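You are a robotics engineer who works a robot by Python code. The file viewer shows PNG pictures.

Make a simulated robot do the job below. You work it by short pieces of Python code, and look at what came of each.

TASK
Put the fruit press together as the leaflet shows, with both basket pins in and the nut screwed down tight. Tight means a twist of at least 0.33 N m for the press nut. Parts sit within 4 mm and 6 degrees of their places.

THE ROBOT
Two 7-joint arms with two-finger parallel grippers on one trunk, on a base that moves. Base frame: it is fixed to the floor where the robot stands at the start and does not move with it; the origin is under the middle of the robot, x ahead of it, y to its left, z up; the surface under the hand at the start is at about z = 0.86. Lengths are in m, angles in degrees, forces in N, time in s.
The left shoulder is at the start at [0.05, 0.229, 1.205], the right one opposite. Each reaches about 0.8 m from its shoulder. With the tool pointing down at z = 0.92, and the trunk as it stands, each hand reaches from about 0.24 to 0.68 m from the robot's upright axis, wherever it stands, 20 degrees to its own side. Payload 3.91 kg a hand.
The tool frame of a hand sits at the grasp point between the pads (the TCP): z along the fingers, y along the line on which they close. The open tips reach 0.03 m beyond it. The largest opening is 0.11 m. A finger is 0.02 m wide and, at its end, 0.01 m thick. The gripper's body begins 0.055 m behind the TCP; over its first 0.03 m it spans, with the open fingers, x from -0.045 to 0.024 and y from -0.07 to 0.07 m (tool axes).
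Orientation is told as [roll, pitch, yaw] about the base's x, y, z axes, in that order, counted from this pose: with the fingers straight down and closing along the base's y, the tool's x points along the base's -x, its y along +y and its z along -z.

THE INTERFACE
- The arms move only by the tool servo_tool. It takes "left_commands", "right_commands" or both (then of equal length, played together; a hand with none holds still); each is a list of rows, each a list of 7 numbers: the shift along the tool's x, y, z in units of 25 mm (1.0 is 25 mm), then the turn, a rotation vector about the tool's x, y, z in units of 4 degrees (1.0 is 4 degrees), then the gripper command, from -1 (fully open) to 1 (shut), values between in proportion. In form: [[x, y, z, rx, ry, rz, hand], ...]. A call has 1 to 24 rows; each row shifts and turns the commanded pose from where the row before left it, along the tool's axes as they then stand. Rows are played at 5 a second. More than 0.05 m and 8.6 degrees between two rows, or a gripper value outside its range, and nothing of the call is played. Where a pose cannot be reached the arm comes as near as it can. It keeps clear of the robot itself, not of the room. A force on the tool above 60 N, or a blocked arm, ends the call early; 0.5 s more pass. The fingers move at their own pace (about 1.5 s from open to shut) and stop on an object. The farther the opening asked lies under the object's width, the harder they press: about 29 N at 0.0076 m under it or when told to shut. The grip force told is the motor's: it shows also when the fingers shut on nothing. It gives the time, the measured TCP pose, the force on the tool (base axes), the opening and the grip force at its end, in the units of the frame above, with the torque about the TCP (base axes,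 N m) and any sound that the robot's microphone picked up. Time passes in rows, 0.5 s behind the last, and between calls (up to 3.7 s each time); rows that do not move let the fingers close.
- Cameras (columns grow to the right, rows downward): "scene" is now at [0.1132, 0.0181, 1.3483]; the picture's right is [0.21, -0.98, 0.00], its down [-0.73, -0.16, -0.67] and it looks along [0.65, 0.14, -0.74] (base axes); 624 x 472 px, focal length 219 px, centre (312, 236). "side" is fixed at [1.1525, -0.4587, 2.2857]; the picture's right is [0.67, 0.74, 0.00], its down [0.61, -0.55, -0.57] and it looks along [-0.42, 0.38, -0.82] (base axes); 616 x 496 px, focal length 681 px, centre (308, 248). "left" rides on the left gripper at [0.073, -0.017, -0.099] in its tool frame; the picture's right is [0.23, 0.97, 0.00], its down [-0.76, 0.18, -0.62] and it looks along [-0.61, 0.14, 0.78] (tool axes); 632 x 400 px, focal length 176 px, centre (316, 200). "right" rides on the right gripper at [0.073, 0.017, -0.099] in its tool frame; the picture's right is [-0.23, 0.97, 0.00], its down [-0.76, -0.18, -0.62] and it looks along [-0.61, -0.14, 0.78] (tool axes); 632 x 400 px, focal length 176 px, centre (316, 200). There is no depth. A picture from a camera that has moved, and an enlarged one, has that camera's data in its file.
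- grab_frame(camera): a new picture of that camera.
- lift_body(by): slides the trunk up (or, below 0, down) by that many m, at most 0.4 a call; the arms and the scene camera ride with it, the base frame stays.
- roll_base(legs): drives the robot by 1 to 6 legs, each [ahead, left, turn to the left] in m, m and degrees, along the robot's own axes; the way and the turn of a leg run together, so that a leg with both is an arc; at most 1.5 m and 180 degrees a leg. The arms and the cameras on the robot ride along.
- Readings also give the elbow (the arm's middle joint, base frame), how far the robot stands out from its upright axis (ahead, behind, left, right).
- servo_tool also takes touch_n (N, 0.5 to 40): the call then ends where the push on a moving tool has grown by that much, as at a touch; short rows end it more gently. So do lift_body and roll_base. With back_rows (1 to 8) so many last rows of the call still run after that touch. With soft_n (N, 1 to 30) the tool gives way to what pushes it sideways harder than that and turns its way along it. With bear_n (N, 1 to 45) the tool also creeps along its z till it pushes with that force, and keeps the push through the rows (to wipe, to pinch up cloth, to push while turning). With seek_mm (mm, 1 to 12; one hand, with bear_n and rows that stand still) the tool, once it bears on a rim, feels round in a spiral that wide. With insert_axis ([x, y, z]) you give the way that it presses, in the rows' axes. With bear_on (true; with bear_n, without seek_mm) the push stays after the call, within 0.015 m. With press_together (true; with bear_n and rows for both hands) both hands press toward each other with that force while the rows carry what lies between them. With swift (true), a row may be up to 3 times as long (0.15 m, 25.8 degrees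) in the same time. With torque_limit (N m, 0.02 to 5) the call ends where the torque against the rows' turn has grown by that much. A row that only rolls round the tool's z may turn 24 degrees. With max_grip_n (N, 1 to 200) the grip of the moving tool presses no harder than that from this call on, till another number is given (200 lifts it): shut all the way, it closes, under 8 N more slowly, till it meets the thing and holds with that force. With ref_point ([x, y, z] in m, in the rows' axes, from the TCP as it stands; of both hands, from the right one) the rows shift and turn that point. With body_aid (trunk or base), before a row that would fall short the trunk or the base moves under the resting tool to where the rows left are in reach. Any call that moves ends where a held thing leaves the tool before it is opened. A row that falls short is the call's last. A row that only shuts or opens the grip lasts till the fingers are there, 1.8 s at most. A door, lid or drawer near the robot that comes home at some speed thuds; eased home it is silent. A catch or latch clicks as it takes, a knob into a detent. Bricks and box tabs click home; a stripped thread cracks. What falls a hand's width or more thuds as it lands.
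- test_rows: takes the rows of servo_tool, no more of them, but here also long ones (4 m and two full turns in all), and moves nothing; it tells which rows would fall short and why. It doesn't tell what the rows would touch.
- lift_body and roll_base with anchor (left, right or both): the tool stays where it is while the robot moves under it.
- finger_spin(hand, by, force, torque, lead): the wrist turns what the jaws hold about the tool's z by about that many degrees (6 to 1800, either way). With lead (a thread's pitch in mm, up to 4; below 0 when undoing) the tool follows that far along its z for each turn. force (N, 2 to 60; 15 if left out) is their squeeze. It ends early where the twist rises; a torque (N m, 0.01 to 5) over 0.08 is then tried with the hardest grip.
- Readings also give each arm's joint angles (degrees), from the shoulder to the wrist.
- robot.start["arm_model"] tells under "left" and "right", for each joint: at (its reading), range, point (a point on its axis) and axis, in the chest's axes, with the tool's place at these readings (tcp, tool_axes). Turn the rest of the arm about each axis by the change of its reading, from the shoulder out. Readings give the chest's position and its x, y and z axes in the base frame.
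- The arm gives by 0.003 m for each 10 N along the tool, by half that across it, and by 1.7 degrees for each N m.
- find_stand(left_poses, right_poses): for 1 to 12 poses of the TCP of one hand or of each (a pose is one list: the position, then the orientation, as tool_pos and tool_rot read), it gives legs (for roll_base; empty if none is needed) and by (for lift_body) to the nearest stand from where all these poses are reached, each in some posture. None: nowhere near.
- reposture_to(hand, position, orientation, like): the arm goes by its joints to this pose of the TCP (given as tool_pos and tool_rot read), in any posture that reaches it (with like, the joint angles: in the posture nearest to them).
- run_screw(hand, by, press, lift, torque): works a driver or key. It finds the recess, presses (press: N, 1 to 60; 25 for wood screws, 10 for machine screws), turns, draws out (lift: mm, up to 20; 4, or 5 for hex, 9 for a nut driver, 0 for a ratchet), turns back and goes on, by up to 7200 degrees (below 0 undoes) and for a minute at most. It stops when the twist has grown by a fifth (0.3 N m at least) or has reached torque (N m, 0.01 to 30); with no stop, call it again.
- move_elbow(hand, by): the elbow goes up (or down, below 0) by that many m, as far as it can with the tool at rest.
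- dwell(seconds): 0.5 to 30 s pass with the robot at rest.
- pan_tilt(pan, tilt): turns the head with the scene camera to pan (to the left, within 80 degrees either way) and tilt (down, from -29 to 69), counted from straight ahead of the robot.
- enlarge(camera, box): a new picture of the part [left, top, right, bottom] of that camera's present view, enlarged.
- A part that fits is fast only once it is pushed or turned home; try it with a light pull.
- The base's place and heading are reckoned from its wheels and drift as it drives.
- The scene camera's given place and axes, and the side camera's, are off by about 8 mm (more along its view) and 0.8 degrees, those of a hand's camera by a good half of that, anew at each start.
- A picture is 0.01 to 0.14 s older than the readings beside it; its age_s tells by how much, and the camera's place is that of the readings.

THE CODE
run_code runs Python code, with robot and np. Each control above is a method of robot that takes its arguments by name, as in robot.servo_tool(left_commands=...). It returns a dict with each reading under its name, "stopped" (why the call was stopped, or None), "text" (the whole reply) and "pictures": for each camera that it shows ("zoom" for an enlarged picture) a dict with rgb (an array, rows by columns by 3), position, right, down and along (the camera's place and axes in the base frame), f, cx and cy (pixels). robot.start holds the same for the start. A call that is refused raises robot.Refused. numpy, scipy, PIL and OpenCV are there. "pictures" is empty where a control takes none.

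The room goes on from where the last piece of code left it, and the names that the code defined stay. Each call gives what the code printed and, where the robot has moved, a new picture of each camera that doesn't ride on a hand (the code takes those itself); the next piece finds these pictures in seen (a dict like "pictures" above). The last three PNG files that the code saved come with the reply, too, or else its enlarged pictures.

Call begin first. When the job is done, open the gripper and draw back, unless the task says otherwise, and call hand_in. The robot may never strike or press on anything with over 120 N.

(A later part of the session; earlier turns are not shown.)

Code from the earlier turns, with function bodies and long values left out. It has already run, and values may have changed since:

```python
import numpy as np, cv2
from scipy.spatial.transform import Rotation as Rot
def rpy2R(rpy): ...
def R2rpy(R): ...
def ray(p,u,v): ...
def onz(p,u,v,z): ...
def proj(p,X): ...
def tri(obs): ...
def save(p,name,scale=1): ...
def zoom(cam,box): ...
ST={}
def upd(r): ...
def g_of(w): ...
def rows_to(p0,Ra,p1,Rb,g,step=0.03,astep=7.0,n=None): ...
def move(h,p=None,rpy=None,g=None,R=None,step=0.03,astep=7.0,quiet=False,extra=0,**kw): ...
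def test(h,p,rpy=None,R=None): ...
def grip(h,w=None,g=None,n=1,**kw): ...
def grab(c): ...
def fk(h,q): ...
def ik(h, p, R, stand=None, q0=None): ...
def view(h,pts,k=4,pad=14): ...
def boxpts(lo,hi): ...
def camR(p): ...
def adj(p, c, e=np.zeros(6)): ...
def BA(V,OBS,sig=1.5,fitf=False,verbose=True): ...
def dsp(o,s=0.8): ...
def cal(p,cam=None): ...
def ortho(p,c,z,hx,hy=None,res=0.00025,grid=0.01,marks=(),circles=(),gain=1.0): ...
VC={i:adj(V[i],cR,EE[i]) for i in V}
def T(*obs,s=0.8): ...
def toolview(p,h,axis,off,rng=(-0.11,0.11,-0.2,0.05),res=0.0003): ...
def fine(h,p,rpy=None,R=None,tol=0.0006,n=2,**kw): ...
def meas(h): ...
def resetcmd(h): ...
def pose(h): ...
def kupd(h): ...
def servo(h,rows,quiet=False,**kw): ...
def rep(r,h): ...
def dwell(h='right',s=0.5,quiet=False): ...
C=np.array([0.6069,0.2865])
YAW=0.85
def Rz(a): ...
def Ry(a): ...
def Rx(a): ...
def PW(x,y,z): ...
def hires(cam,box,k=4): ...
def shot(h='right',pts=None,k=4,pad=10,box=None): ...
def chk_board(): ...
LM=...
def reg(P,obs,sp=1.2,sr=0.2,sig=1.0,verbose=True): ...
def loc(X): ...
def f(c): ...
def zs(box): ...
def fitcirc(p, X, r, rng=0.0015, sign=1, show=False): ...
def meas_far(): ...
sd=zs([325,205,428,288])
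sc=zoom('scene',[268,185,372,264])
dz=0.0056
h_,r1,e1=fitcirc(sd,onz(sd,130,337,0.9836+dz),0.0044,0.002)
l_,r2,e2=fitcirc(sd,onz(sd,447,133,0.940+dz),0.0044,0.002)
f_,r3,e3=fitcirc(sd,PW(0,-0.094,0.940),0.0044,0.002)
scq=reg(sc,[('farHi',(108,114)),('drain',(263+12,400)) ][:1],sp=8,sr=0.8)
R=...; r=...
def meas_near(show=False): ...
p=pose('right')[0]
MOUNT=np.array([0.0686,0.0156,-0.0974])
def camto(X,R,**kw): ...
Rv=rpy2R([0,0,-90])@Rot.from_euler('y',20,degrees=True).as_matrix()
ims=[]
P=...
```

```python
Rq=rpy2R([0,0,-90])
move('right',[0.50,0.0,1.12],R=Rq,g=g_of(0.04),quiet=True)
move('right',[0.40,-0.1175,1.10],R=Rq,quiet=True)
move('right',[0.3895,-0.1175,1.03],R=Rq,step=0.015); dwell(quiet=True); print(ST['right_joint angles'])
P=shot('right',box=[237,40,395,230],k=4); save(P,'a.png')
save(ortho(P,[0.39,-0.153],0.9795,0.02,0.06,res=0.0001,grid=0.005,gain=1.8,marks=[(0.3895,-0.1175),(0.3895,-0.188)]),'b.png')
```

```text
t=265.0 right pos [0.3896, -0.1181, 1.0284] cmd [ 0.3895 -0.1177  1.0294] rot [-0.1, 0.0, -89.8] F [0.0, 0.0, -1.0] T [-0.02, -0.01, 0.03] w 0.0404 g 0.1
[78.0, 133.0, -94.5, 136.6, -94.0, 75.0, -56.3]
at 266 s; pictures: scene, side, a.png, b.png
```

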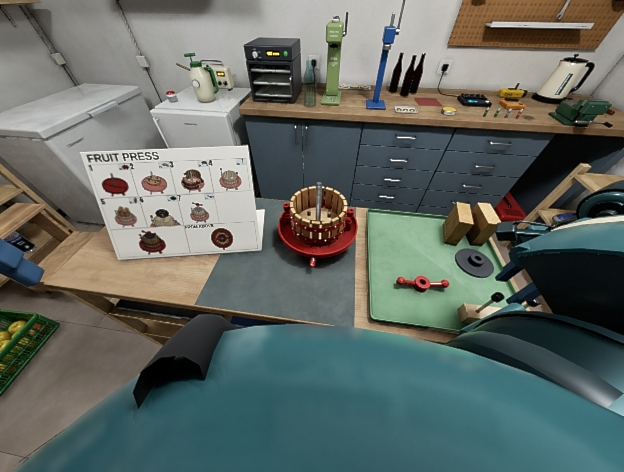

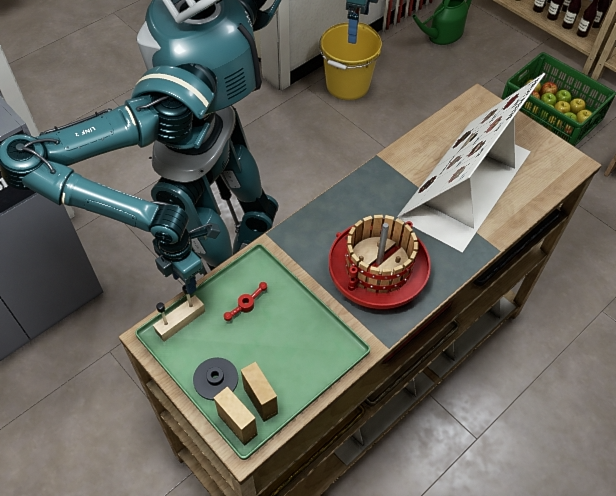

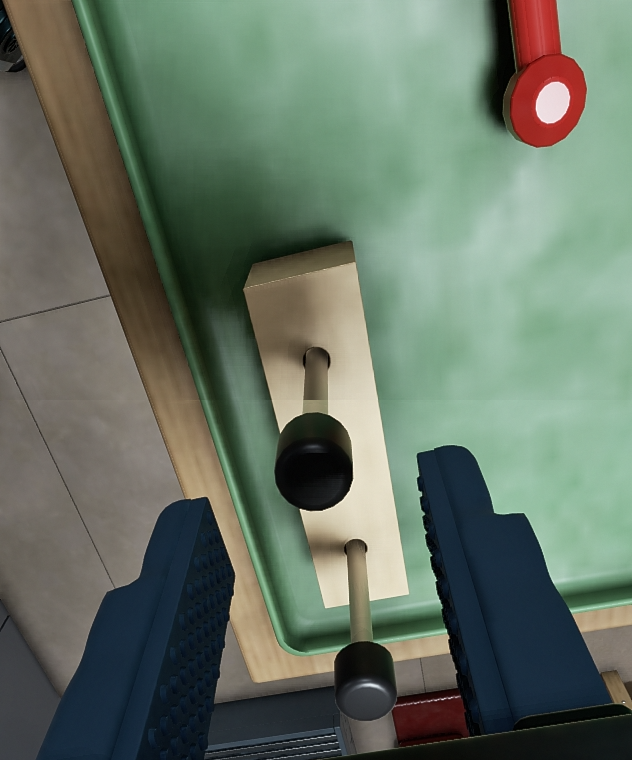

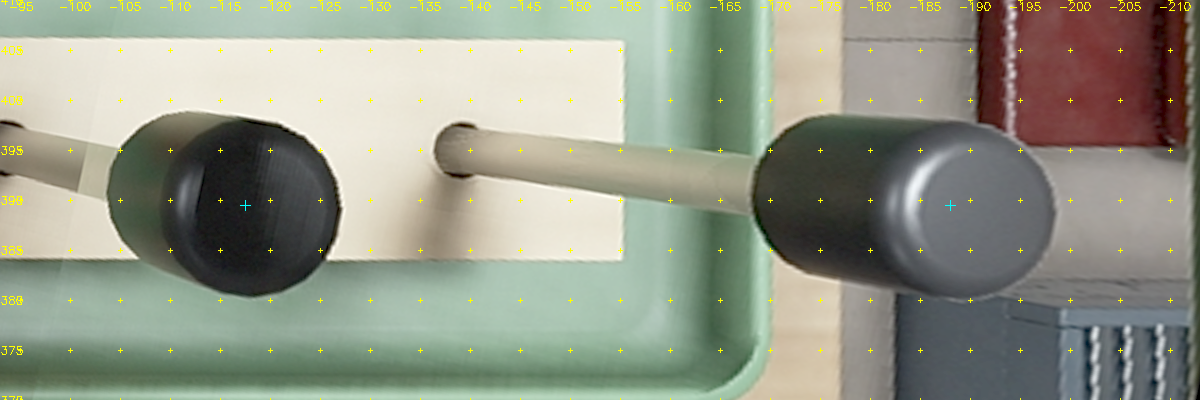

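```python
move('right',[0.3893,-0.118,0.993],R=Rq,step=0.005,touch_n=4,quiet=True)
grip('right',g=1); dwell()
grip_pose=pose('right')
P0=shot('right',box=[237,40,395,230],k=4)
if 0.012<ST['right_width']<0.02:
    r=move('right',grip_pose[0]+[0,0,0.05],step=0.005,touch_n=6); dwell()
    P1=shot('right',box=[237,40,395,230],k=4)
    save(np.hstack([P0['rgb'],P1['rgb']]),'a.png'); sd=zs([140,250,243,333]); save(sd,'b.png')
```

```text
t=268.3 right pos [0.3892, -0.1166, 0.9931] cmd [ 0.3893 -0.1176  0.993 ] rot [-0.1, -0.1, -89.9] F [0.58, 0.21, 0.12] T [0.03, -0.01, -0.03] w 0.0162 g 29.1
t=268.8 right pos [0.3892, -0.1166, 0.9931] cmd [ 0.3893 -0.1176  0.993 ] rot [-0.1, -0.1, -89.9] F [-0.42, -0.08, -0.5] T [0.01, 0.01, 0.0] w 0.0162 g 29.1
t=271.2 right pos [0.3906, -0.1157, 1.0434] cmd [ 0.3896 -0.1171  1.0431] rot [-0.1, 0.1, -89.8] F [-0.8, -0.5, -0.7] T [0.0, -0.02, 0.0] w 0.0162 g 28.9
t=271.7 right pos [0.3907, -0.1156, 1.0433] cmd [ 0.3896 -0.1171  1.0431] rot [-0.1, 0.1, -89.8] F [-0.17, -0.24, -0.21] T [-0.01, 0.02, -0.01] w 0.0163 g 29.4
at 272 s; pictures: scene, side, a.png, b.png
```

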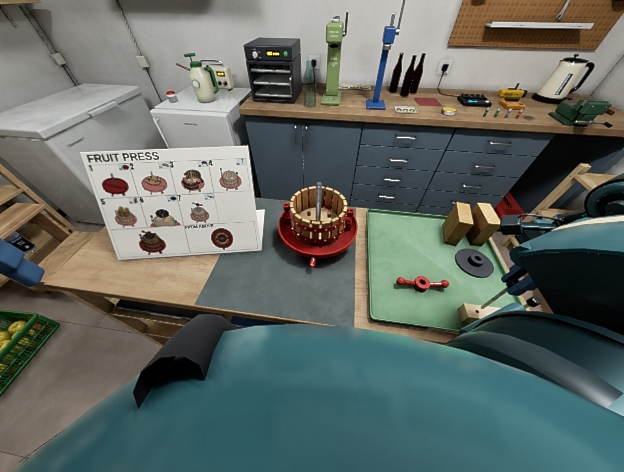

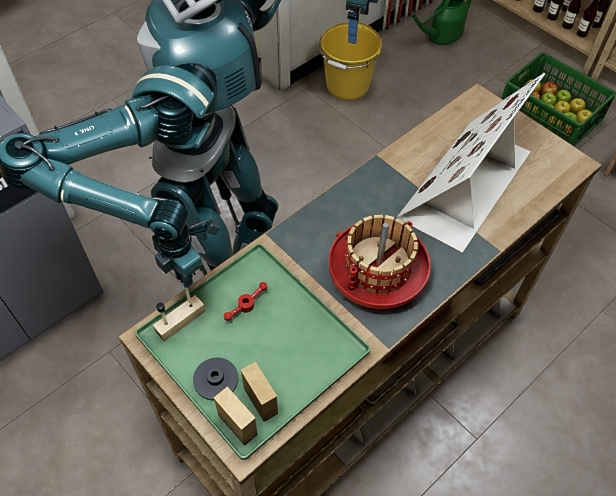

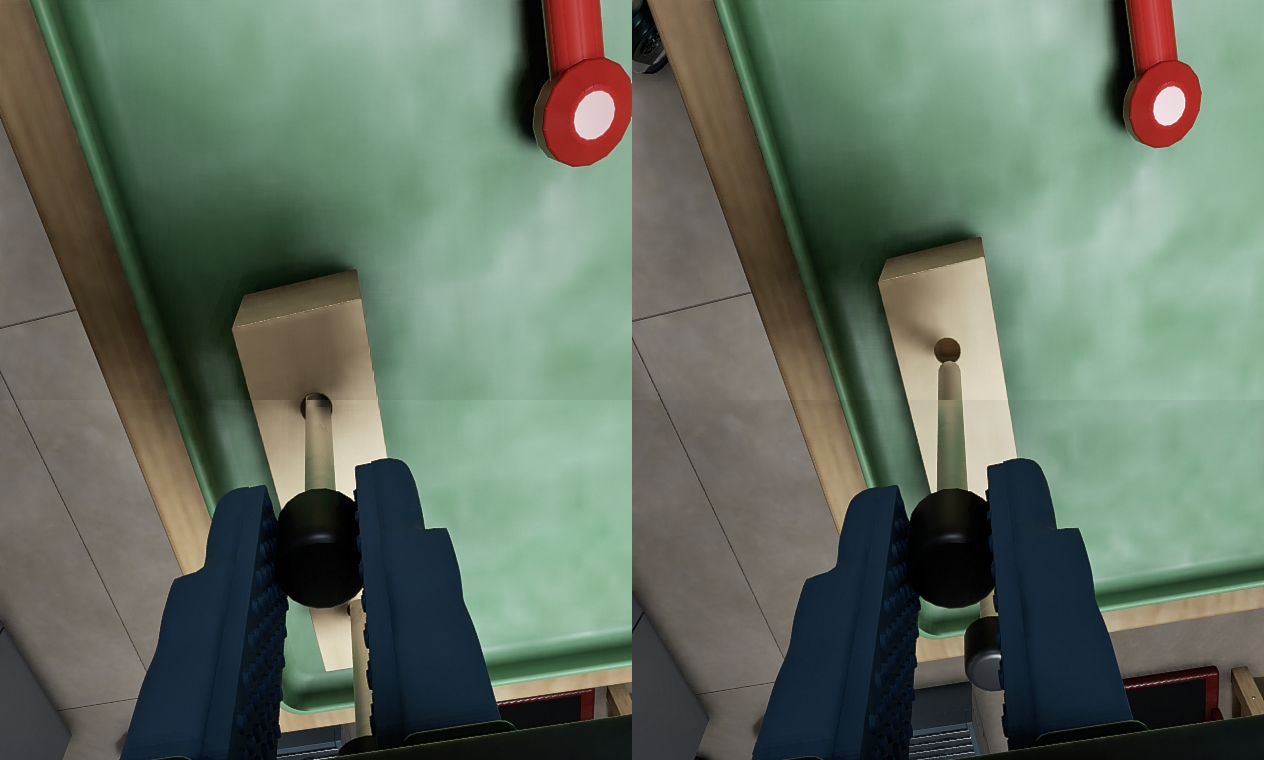

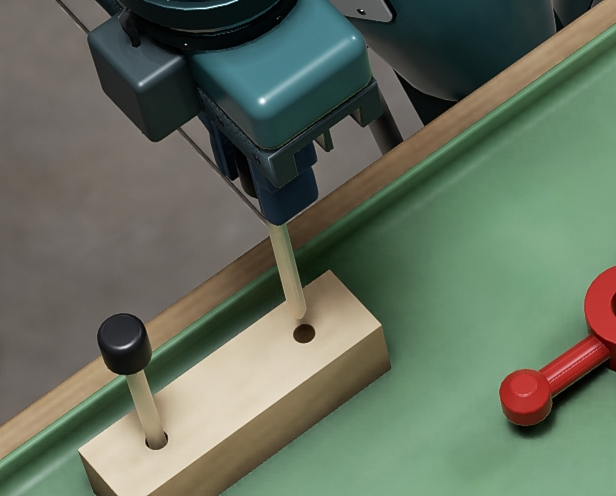

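```python
X,res=tri([(P1,317,363),(sd,302,317)]); t,R=pose('right'); print(X,res,R.T@(X-t))
print('hole',tri([(P1,315,350),(sd,304,333)]))
Rl=rpy2R([0,0,-60])
move('right',[0.39,-0.117,1.13],step=0.02,quiet=True)
move('right',[0.50,0.15,1.15],R=Rl,quiet=True)
move('right',[0.50,0.37,1.15],R=Rl,quiet=True)
sL=PW(-0.0003,0.0942,0)
move('right',[sL[0],sL[1],1.14],R=Rl,step=0.015,quiet=True)
move('right',[sL[0],sL[1],1.117],R=Rl,step=0.005); dwell(quiet=True); print(ST['right_joint angles'])
P=shot('right',box=[263,100,368,166],k=6); save(P,'a.png')
sd=zs([370,175,473,258]); save(sd,'b.png')
sc=zoom('scene',[245,160,349,239]); save(sc,'c.png')
```

```text
[ 0.39   -0.1173  0.9123] [0.4, 0.4] [-0.0002  0.0005  0.1308]
hole (array([ 0.389 , -0.1174,  0.8987]), [0.1, 0.1])
t=281.1 right pos [0.6032, 0.3804, 1.1181] cmd [0.6046 0.3806 1.1173] rot [0.1, 0.0, -59.8] F [-0.4, 0.9, -1.0] T [-0.02, 0.03, 0.01] w 0.0163 g 29.3
[91.8, 21.9, -83.0, 63.0, -92.0, 97.6, -49.1]
at 282 s; pictures: scene, side, a.png, b.png, c.png
```

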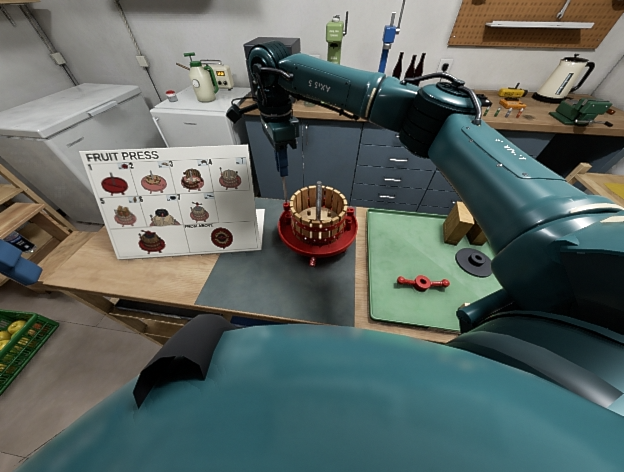

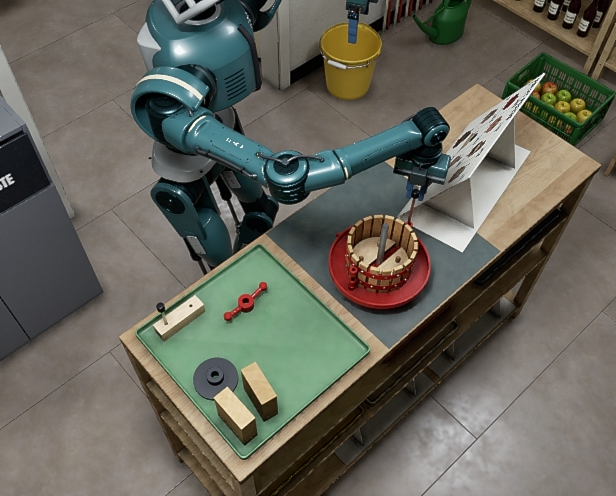

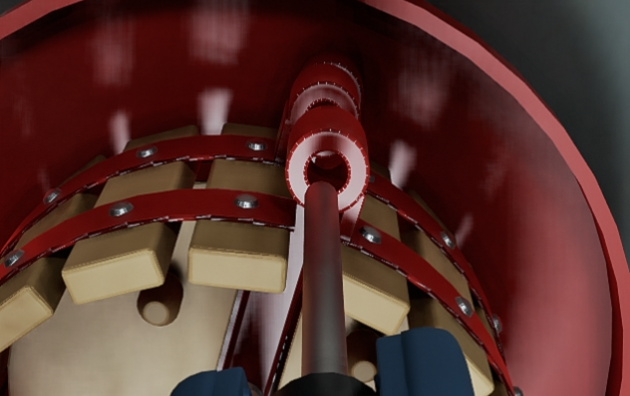

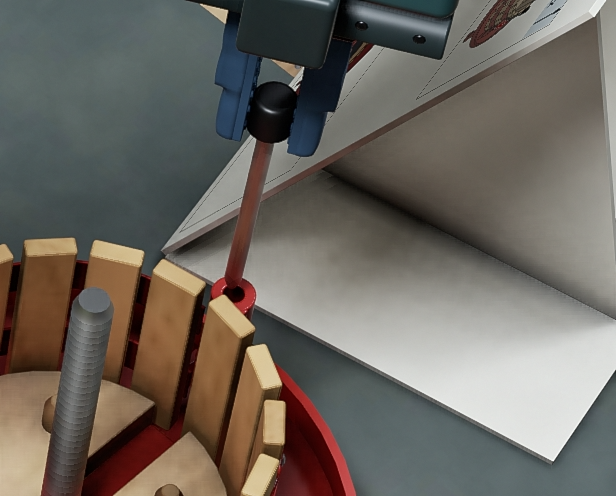

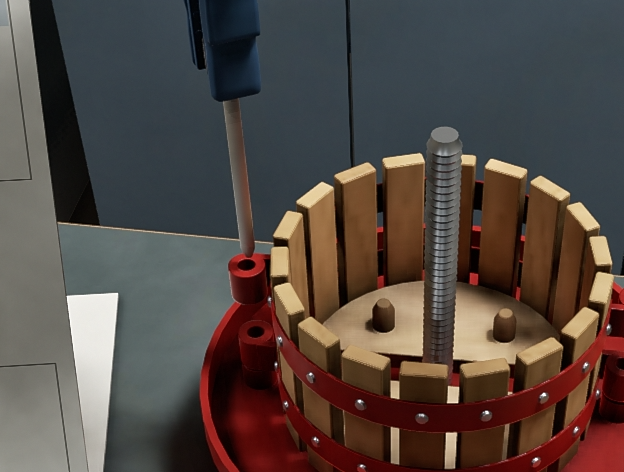

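```python
p=pose('right')[0]
move('right',p+[0.0008,0.0010,-0.002],step=0.002,extra=1)
P=shot('right',box=[263,100,368,166],k=6); a=P['rgb']
p=pose('right')[0]
r=move('right',p+[0,0,-0.025],step=0.002,touch_n=4); dwell()
P=shot('right',box=[263,100,368,166],k=6); save(np.hstack([a,P['rgb']]),'a.png')
sc=zoom('scene',[245,160,349,239]); save(sc,'c.png')
```

```text
t=282.2 right pos [0.6057, 0.382, 1.1159] cmd [0.6055 0.3817 1.1155] rot [0.1, 0.0, -59.8] F [-1.0, 0.0, -0.2] T [-0.01, 0.01, 0.03] w 0.0163 g 28.8
t=285.2 right pos [0.6057, 0.382, 1.0917] cmd [0.6055 0.3818 1.0907] rot [0.1, 0.0, -59.8] F [-0.6, 0.4, -0.7] T [0.04, 0.0, 0.02] w 0.0163 g 29.1
t=285.7 right pos [0.6057, 0.382, 1.0918] cmd [0.6055 0.3818 1.0907] rot [0.1, 0.0, -59.8] F [-0.21, -0.11, -0.76] T [-0.01, -0.02, -0.01] w 0.0163 g 29.2
at 286 s; pictures: scene, side, a.png, c.png
```

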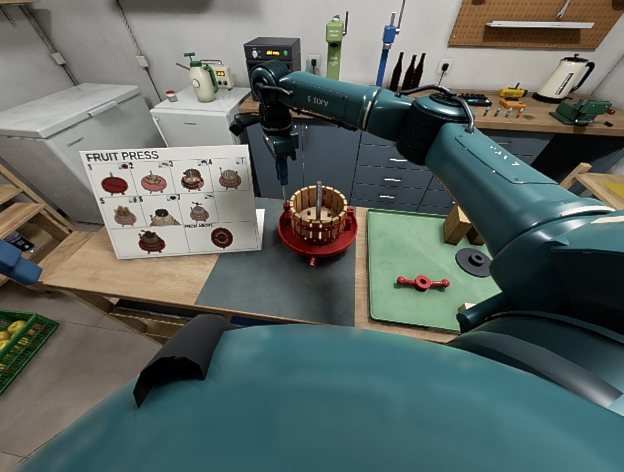

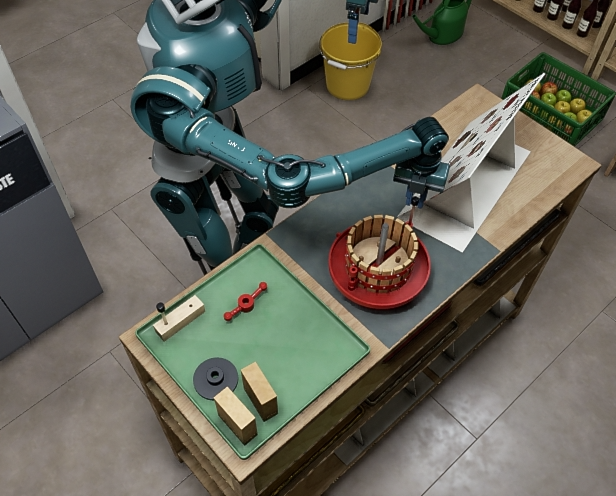

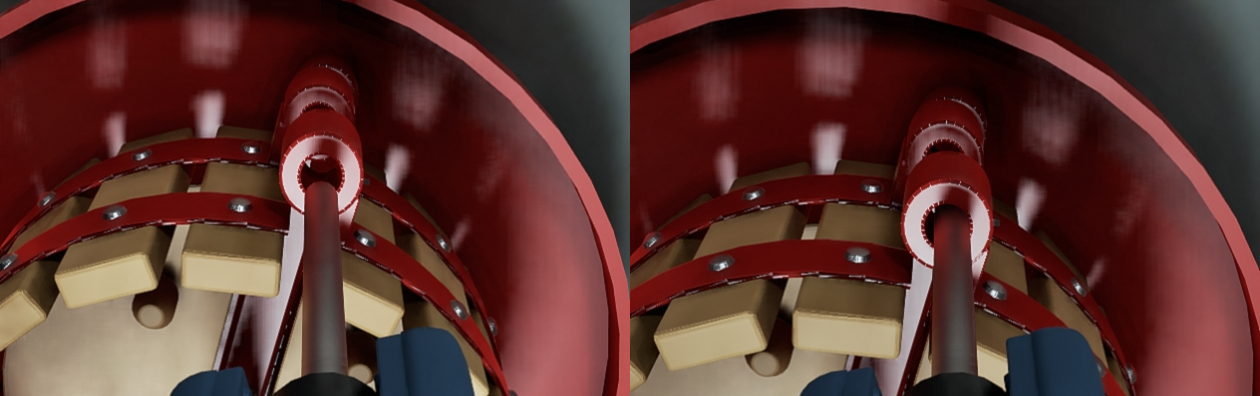

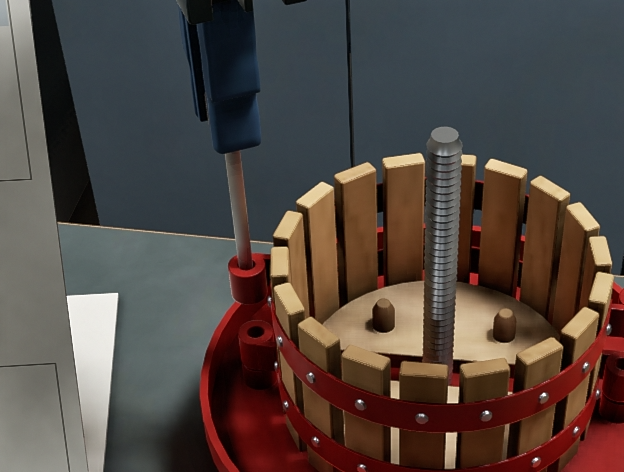

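```python
p=pose('right')[0]
move('right',p+[-0.0003,-0.0009,-0.008],step=0.002,touch_n=4,quiet=True)
p=pose('right')[0]
r=move('right',[p[0],p[1],1.0305],step=0.0025,touch_n=4); dwell()
sc=zoom('scene',[245,160,349,239]); save(sc,'c.png',1.5)
P=shot('right',box=[263,100,368,200],k=6); save(P,'a.png')
```

```text
t=292.2 right pos [0.6053, 0.3803, 1.0323] cmd [0.6052 0.381  1.0323] rot [0.2, 0.0, -59.8] F [0.9, 0.3, 0.8] T [0.03, -0.03, 0.01] w 0.0163 g 29.0
   * stopped in row 21 (right hand) : the force on the tool changed by as much as was asked; the commanded pose now lies on the row's line, as far along as the tool got
t=292.7 right pos [0.6054, 0.3803, 1.0323] cmd [0.6052 0.381  1.0323] rot [0.2, 0.0, -59.8] F [0.09, 0.35, 0.79] T [0.0, -0.03, -0.02] w 0.0163 g 28.8
at 293 s; pictures: scene, side, c.png, a.png
```

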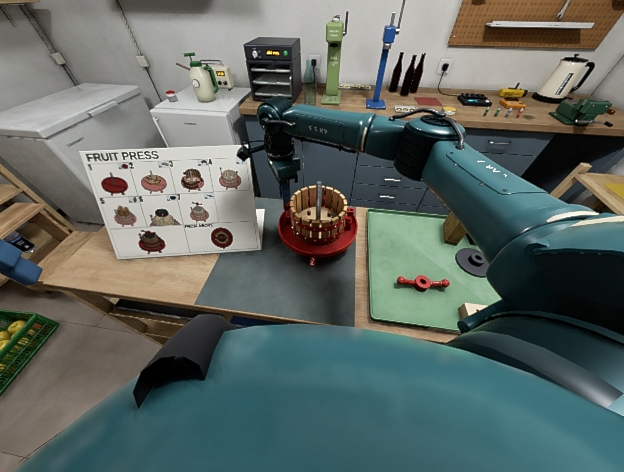

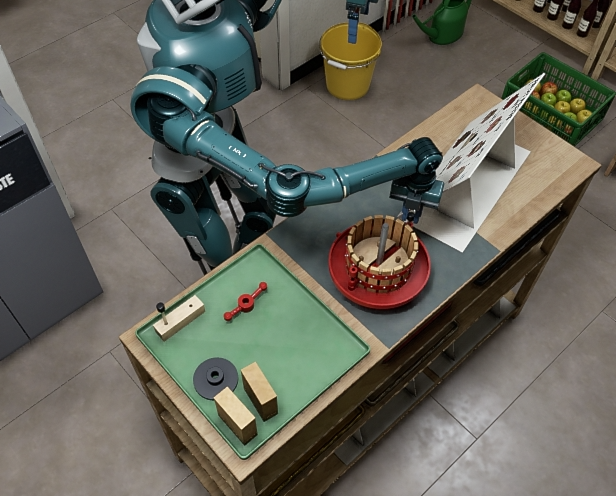

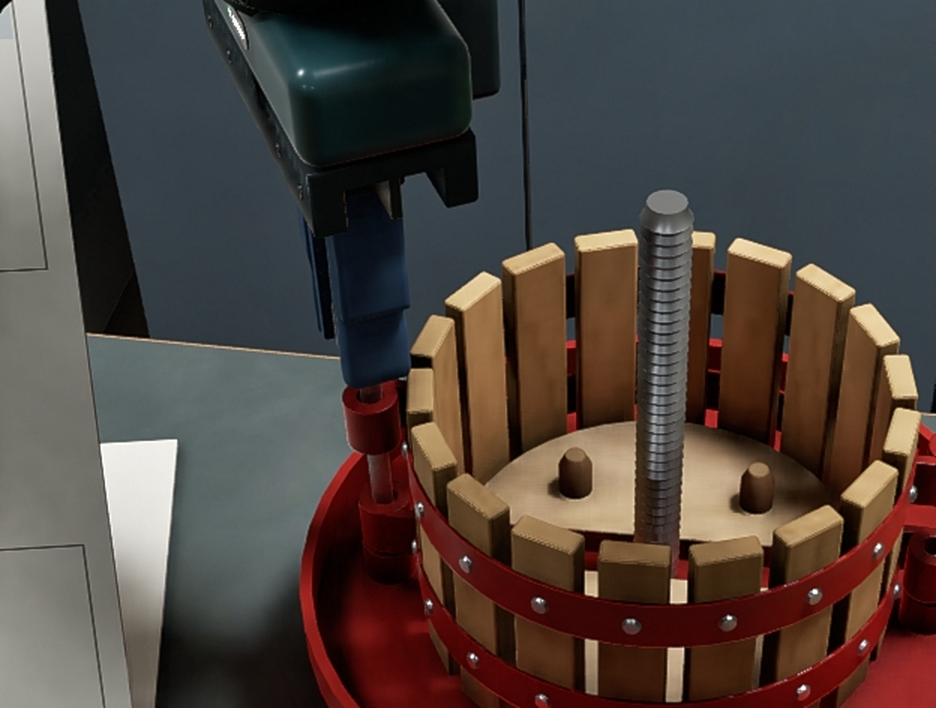

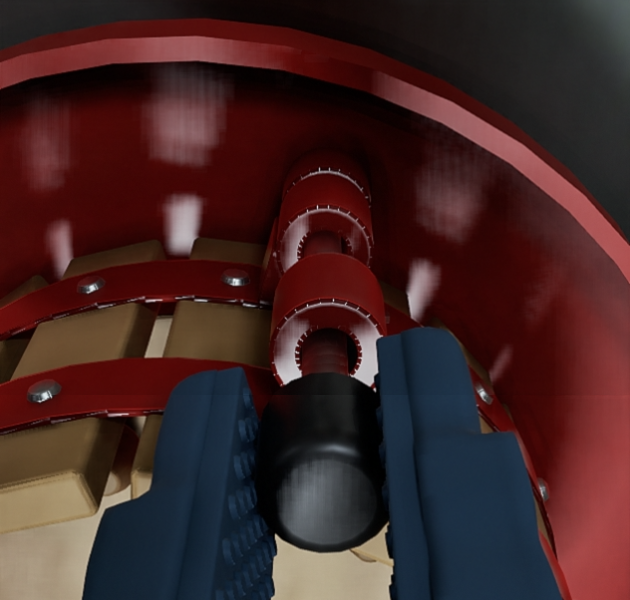

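```python
grip('right',w=0.020,n=2,quiet=True); grip('right',w=0.032,n=1)
p=pose('right')[0]
move('right',p+[0,0,0.035],step=0.006,quiet=True)
P=shot('right',box=[263,100,368,200],k=6); sd=zs([370,175,473,258]); save(P,'c.png'); save(sd,'d.png')
move('right',[0.59,0.37,1.14],step=0.02,quiet=True)
move('right',[0.50,0.15,1.14],R=Rq,g=g_of(0.04),quiet=True)
move('right',[0.41,-0.18,1.10],R=Rq,quiet=True)
move('right',[0.3893,-0.188,1.03],R=Rq,step=0.015); dwell(quiet=True); print(ST['right_joint angles'])
P=shot('right',box=[237,40,395,230],k=4)
save(ortho(P,[0.39,-0.188],0.9795,0.02,0.03,res=0.0001,grid=0.005,gain=1.8,marks=[(0.3893,-0.188)]),'b.png')
```

```text
t=293.9 right pos [0.6053, 0.3802, 1.0322] cmd [0.6052 0.381  1.0323] rot [0.0, 0.0, -59.8] F [0.2, 0.19, -0.22] T [0.03, 0.01, 0.03] w 0.0324 g 0.1
t=303.8 right pos [0.3904, -0.1857, 1.0305] cmd [ 0.3898 -0.187   1.0302] rot [0.3, 0.1, -89.7] F [0.0, 0.2, -0.3] T [-0.01, -0.02, 0.01] w 0.0402 g 0.0
[89.3, 140.0, -95.6, 127.1, -93.2, 84.7, -72.9]
at 304 s; pictures: scene, side, c.png, d.png, b.png
```

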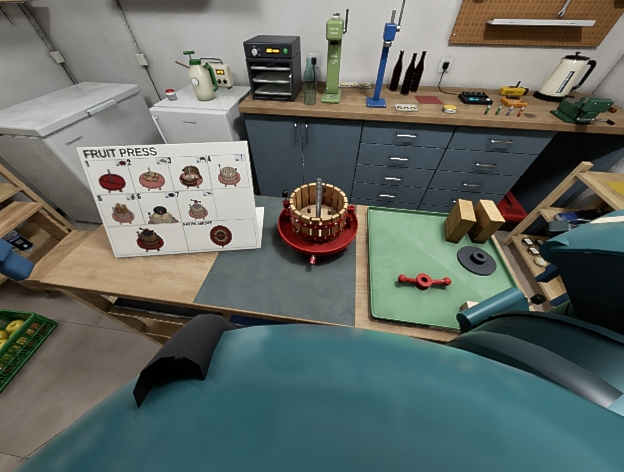

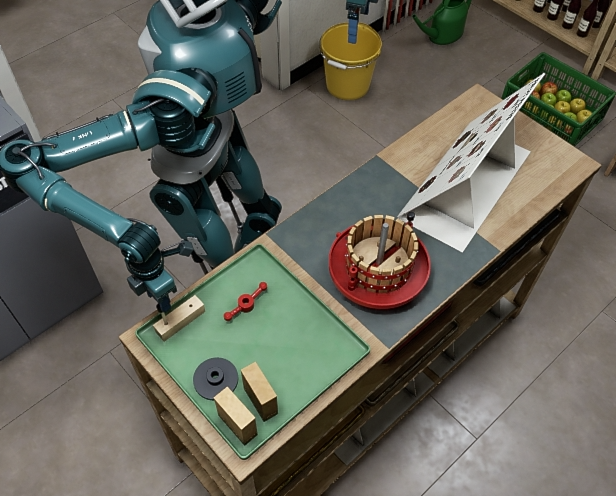

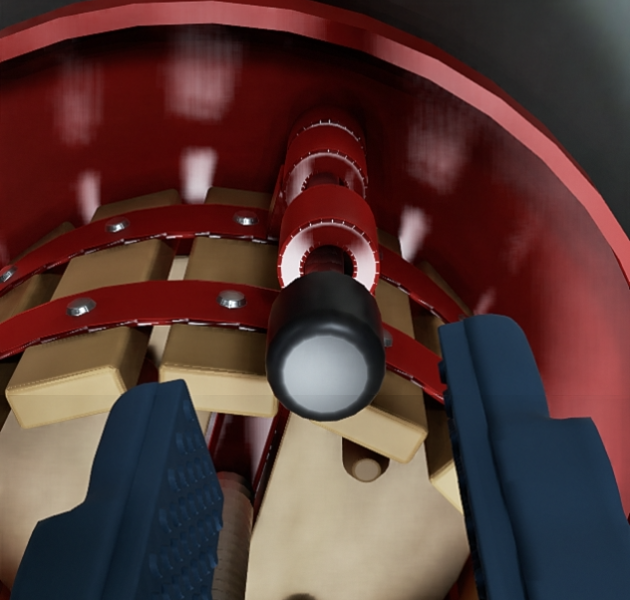

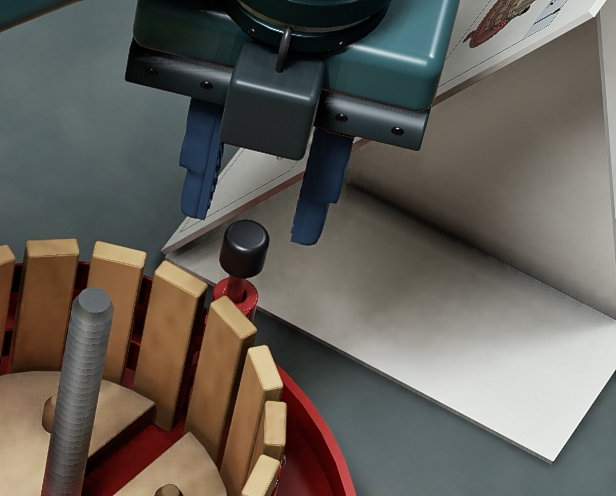

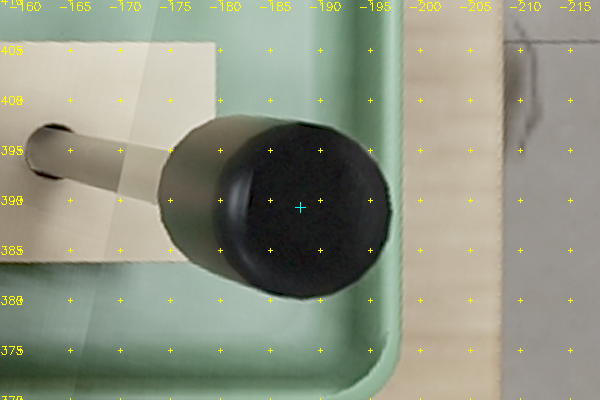

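```python
move('right',[0.3892,-0.1882,0.993],R=Rq,step=0.005,touch_n=4,quiet=True)
grip('right',g=1); dwell()
grip_pose=pose('right')
if 0.012<ST['right_width']<0.02:
    r=move('right',grip_pose[0]+[0,0,0.05],step=0.005,touch_n=6); dwell(quiet=True)
    P1=shot('right',box=[237,40,395,230],k=4); sd=zs([130,265,233,348]); save(P1,'a.png'); save(sd,'b.png')
    meas_near()
    sd2=zs([330,215,433,298]); print('far lo',loc(fitcirc(sd2,PW(0,-0.094,0.940),0.0044,0.003)[0])); save(sd2,'c.png',1.5)
```

```text
t=307.1 right pos [0.3893, -0.1895, 0.9926] cmd [ 0.3892 -0.1886  0.9928] rot [0.3, 0.1, -89.8] F [0.45, -0.03, -0.2] T [0.0, 0.05, 0.01] w 0.0163 g 29.3
t=307.6 right pos [0.3893, -0.1895, 0.9926] cmd [ 0.3892 -0.1886  0.9928] rot [0.3, 0.1, -89.8] F [-0.01, 0.07, 0.09] T [-0.01, 0.0, -0.02] w 0.0163 g 29.2
t=310.0 right pos [0.3898, -0.1897, 1.0418] cmd [ 0.3894 -0.1889  1.0426] rot [0.3, 0.1, -89.8] F [-0.3, 0.0, -0.9] T [0.0, 0.04, -0.01] w 0.0163 g 29.3
near hi [ -0.4 -94.6 983.6] far hi [  0.1  95.  983.6] [4.32 4.55 0.07 0.26]
far lo [ -0.8 -93.5 940. ]
at 311 s; pictures: scene, side, a.png, b.png, c.png
```

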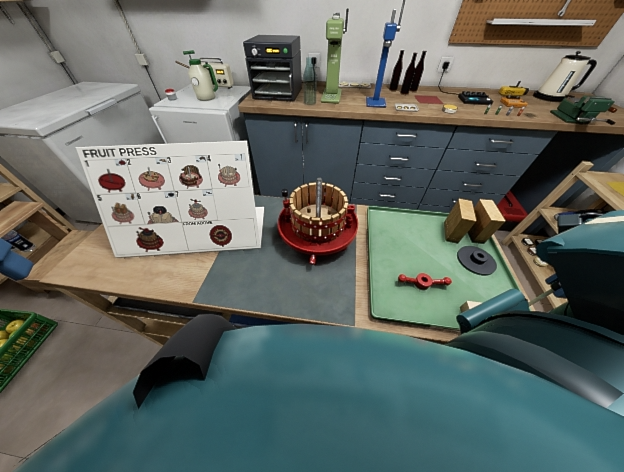

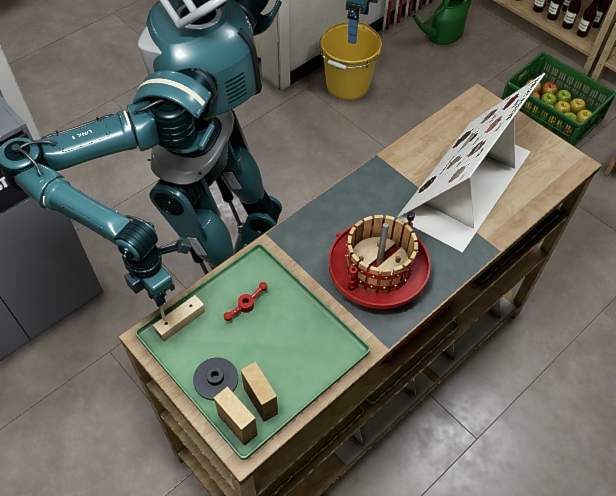

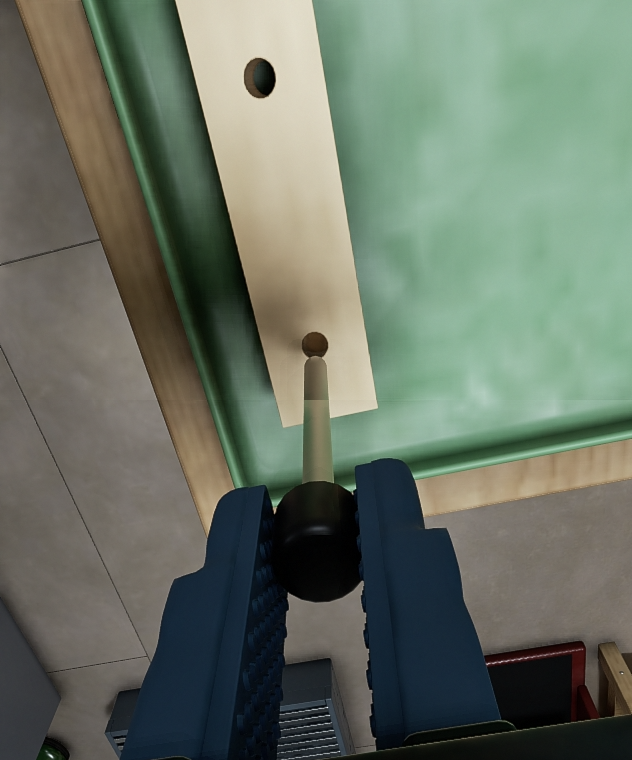

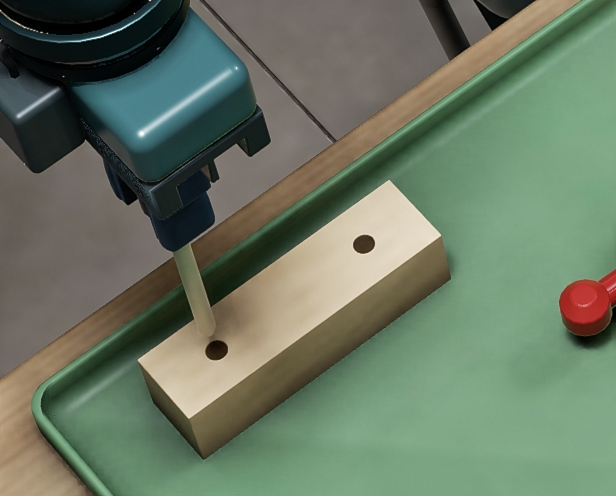

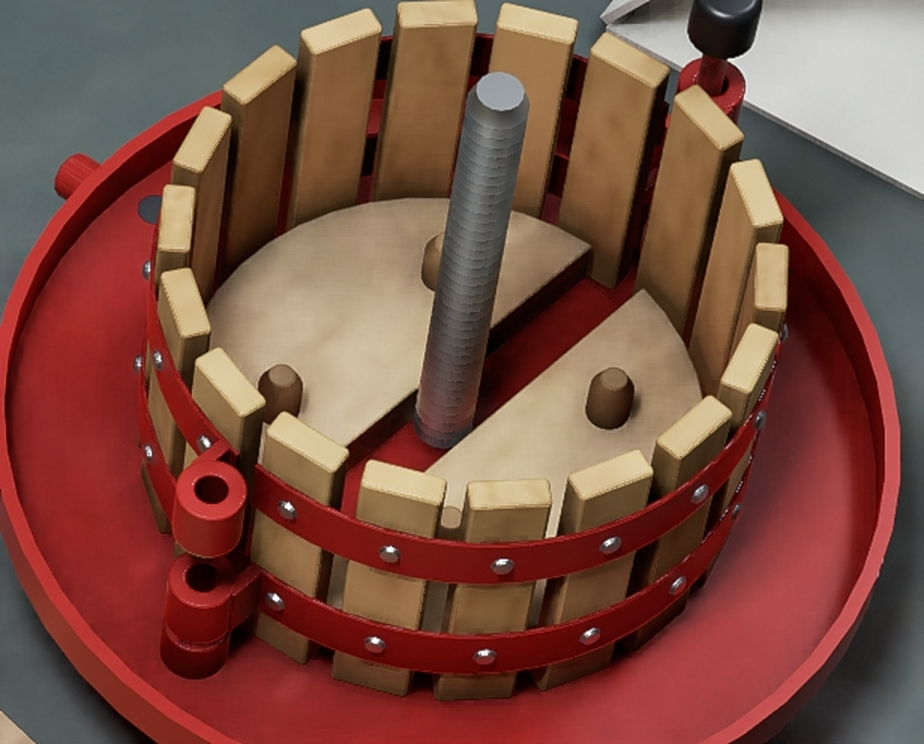

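```python
X,res=tri([(P1,315,357),(sd,209,334)]); t,R=pose('right'); print(X,res,R.T@(X-t))
move('right',[0.39,-0.188,1.13],step=0.02,quiet=True)
move('right',[0.52,0.05,1.15],R=Rq,quiet=True)
sR=PW(-0.0004,-0.0942,0)-Rq@np.array([0.0014,0.0003,0])
move('right',[sR[0],sR[1],1.15],R=Rq,step=0.02,quiet=True)
move('right',[sR[0],sR[1],1.115],R=Rq,step=0.005); dwell(quiet=True); print(ST['right_joint angles'])
def pinviews():
    P=shot('right',box=[263,100,368,166],k=6); save(P,'a.png')
    sd=zs([330,235,382,300]); sc=zoom('scene',[325,175,377,240]); save(sd,'b.png'); save(sc,'c.png'); return P,sd,sc
P,sd,sc=pinviews()
```

```text
[ 0.3882 -0.1876  0.9104] [0.5, 0.5] [ 0.0012 -0.0015  0.1322]
t=318.6 right pos [0.6079, 0.19, 1.116] cmd [0.6077 0.1906 1.1153] rot [0.0, 0.0, -90.1] F [0.2, 0.0, 0.2] T [0.01, 0.02, 0.03] w 0.0163 g 28.8
[83.1, 54.7, -71.7, 92.4, -93.5, 102.8, -23.1]
at 319 s; pictures: scene, side, a.png, b.png, c.png
```

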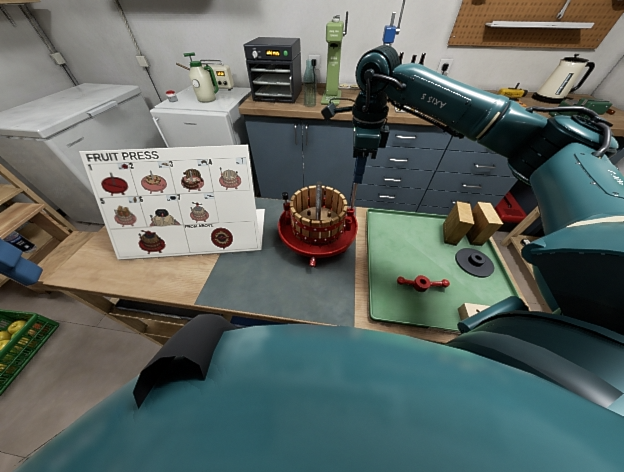

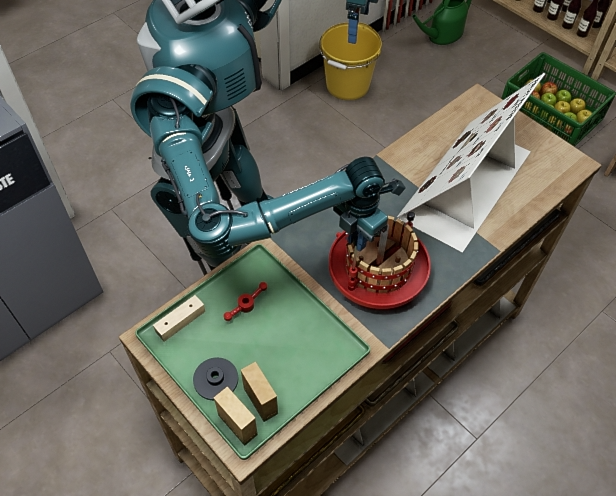

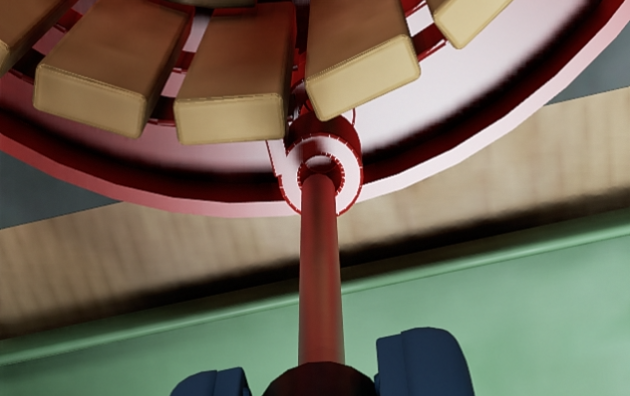

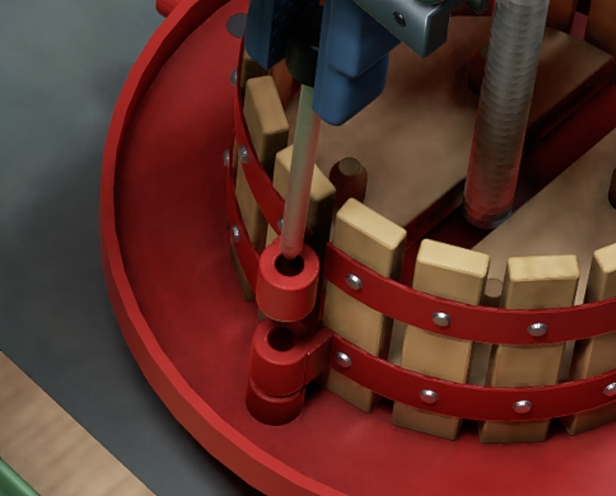

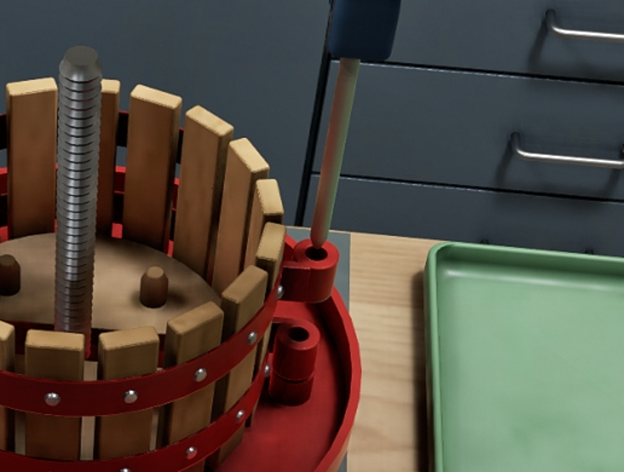

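```python
p=pose('right')[0]
r=move('right',p+[0.0004,0.0002,-0.026],step=0.002,touch_n=4)
if not r['stopped']:
    p=pose('right')[0]
    r=move('right',[p[0],p[1]+0.0003,1.0295],step=0.0026,touch_n=4)
dwell()
P,sd,sc=pinviews()
```

```text
t=322.4 right pos [0.6071, 0.1915, 1.0887] cmd [0.6078 0.191  1.0892] rot [0.0, 0.0, -90.1] F [0.1, 0.0, -0.7] T [0.01, -0.04, -0.01] w 0.0161 g 28.9
t=327.7 right pos [0.6074, 0.1911, 1.033] cmd [0.6078 0.1913 1.033 ] rot [0.0, 0.0, -90.1] F [1.0, 0.0, 1.1] T [-0.01, 0.0, -0.01] w 0.0161 g 29.2
   * stopped in row 23 (right hand) : the force on the tool changed by as much as was asked; the commanded pose now lies on the row's line, as far along as the tool got
t=328.2 right pos [0.6074, 0.191, 1.033] cmd [0.6078 0.1913 1.033 ] rot [0.0, 0.0, -90.1] F [0.37, 0.01, 0.5] T [-0.01, 0.0, 0.03] w 0.0161 g 29.1
at 328 s; pictures: scene, side, a.png, b.png, c.png
```

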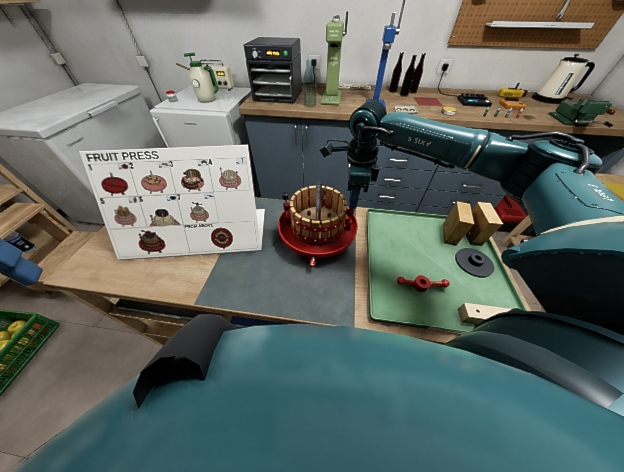

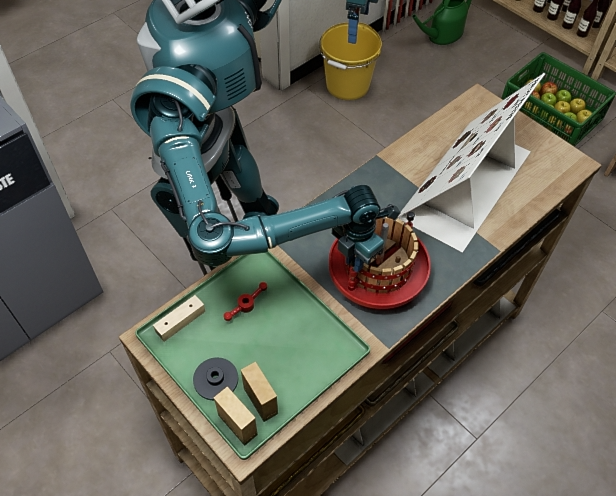

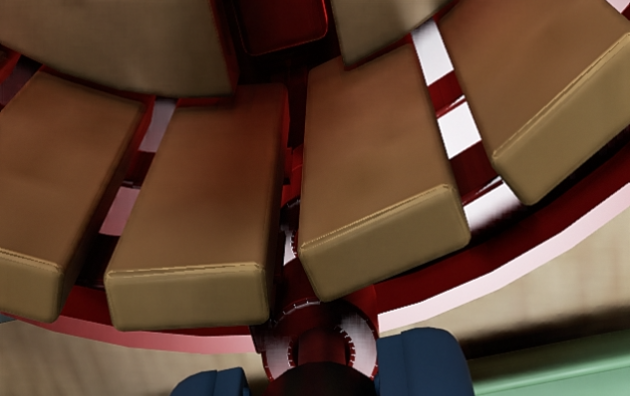

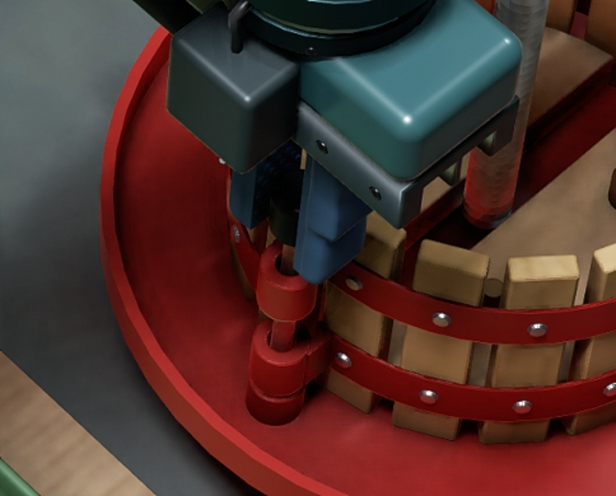

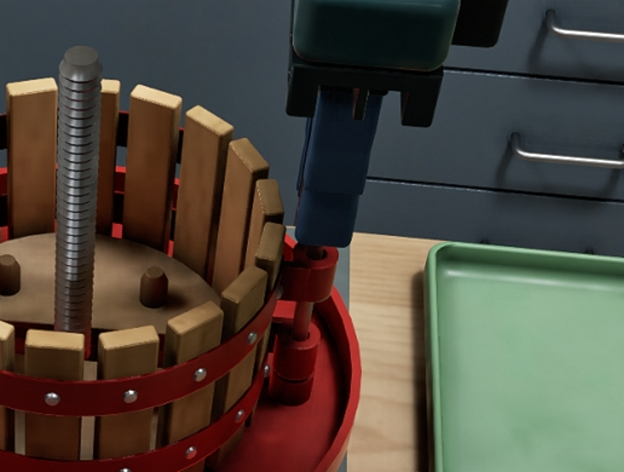

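```python
grip('right',w=0.020,n=2,quiet=True); grip('right',w=0.032,n=1)
p=pose('right')[0]
move('right',p+[0,0,0.035],step=0.006,quiet=True)
move('right',[0.60,0.19,1.14],step=0.02,g=-1,quiet=True)
move('right',[0.592,0.218,1.13],step=0.02); dwell(quiet=True)
P=shot('right',pts=boxpts([0.52,0.18,0.92],[0.69,0.39,1.0]),k=5); VC[13]=P; print(loc(P['position']))
PEG=[PW(a*0.030,b*0.032,0) for a in(1,-1) for b in(1,-1)]
save(ortho(P,C,0.9215,0.075,0.075,res=0.00015,marks=PEG,circles=[(C[0],C[1],0.0702)],gain=1.3),'a.png')
move('right',[0.64,-0.10,1.13],[0,0,-90],quiet=True)
move('right',[0.655,-0.165,1.06],[0,0,-90],step=0.02); dwell(quiet=True); print(ST['right_joint angles'])
P=shot('right',box=[158,0,474,230],k=4); VC[14]=P; save(P,'c.png',0.8)
save(ortho(P,[0.66,-0.17],0.9646,0.055,0.065,res=0.00015,gain=1.0),'b.png')
```

```text
t=329.4 right pos [0.6073, 0.191, 1.033] cmd [0.6078 0.1913 1.033 ] rot [0.0, 0.0, -90.1] F [-0.41, -0.41, 0.01] T [0.0, -0.02, 0.0] w 0.0322 g 0.0
t=333.1 right pos [0.5926, 0.2172, 1.1293] cmd [0.5922 0.2178 1.1298] rot [-0.4, 0.0, -90.1] F [-0.6, 0.4, -0.5] T [-0.01, 0.02, -0.02] w 0.1098 g 0.1
[   3.4   -0.6 1227.4]
t=337.7 right pos [0.6578, -0.1649, 1.0582] cmd [ 0.6563 -0.165   1.0592] rot [0.1, 0.2, -90.1] F [0.5, 0.0, 0.0] T [0.0, 0.0, 0.03] w 0.1098 g 0.0
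[69.1, 89.4, -70.3, 72.7, -89.7, 88.5, -76.5]
at 338 s; pictures: scene, side, a.png, c.png, b.png
```

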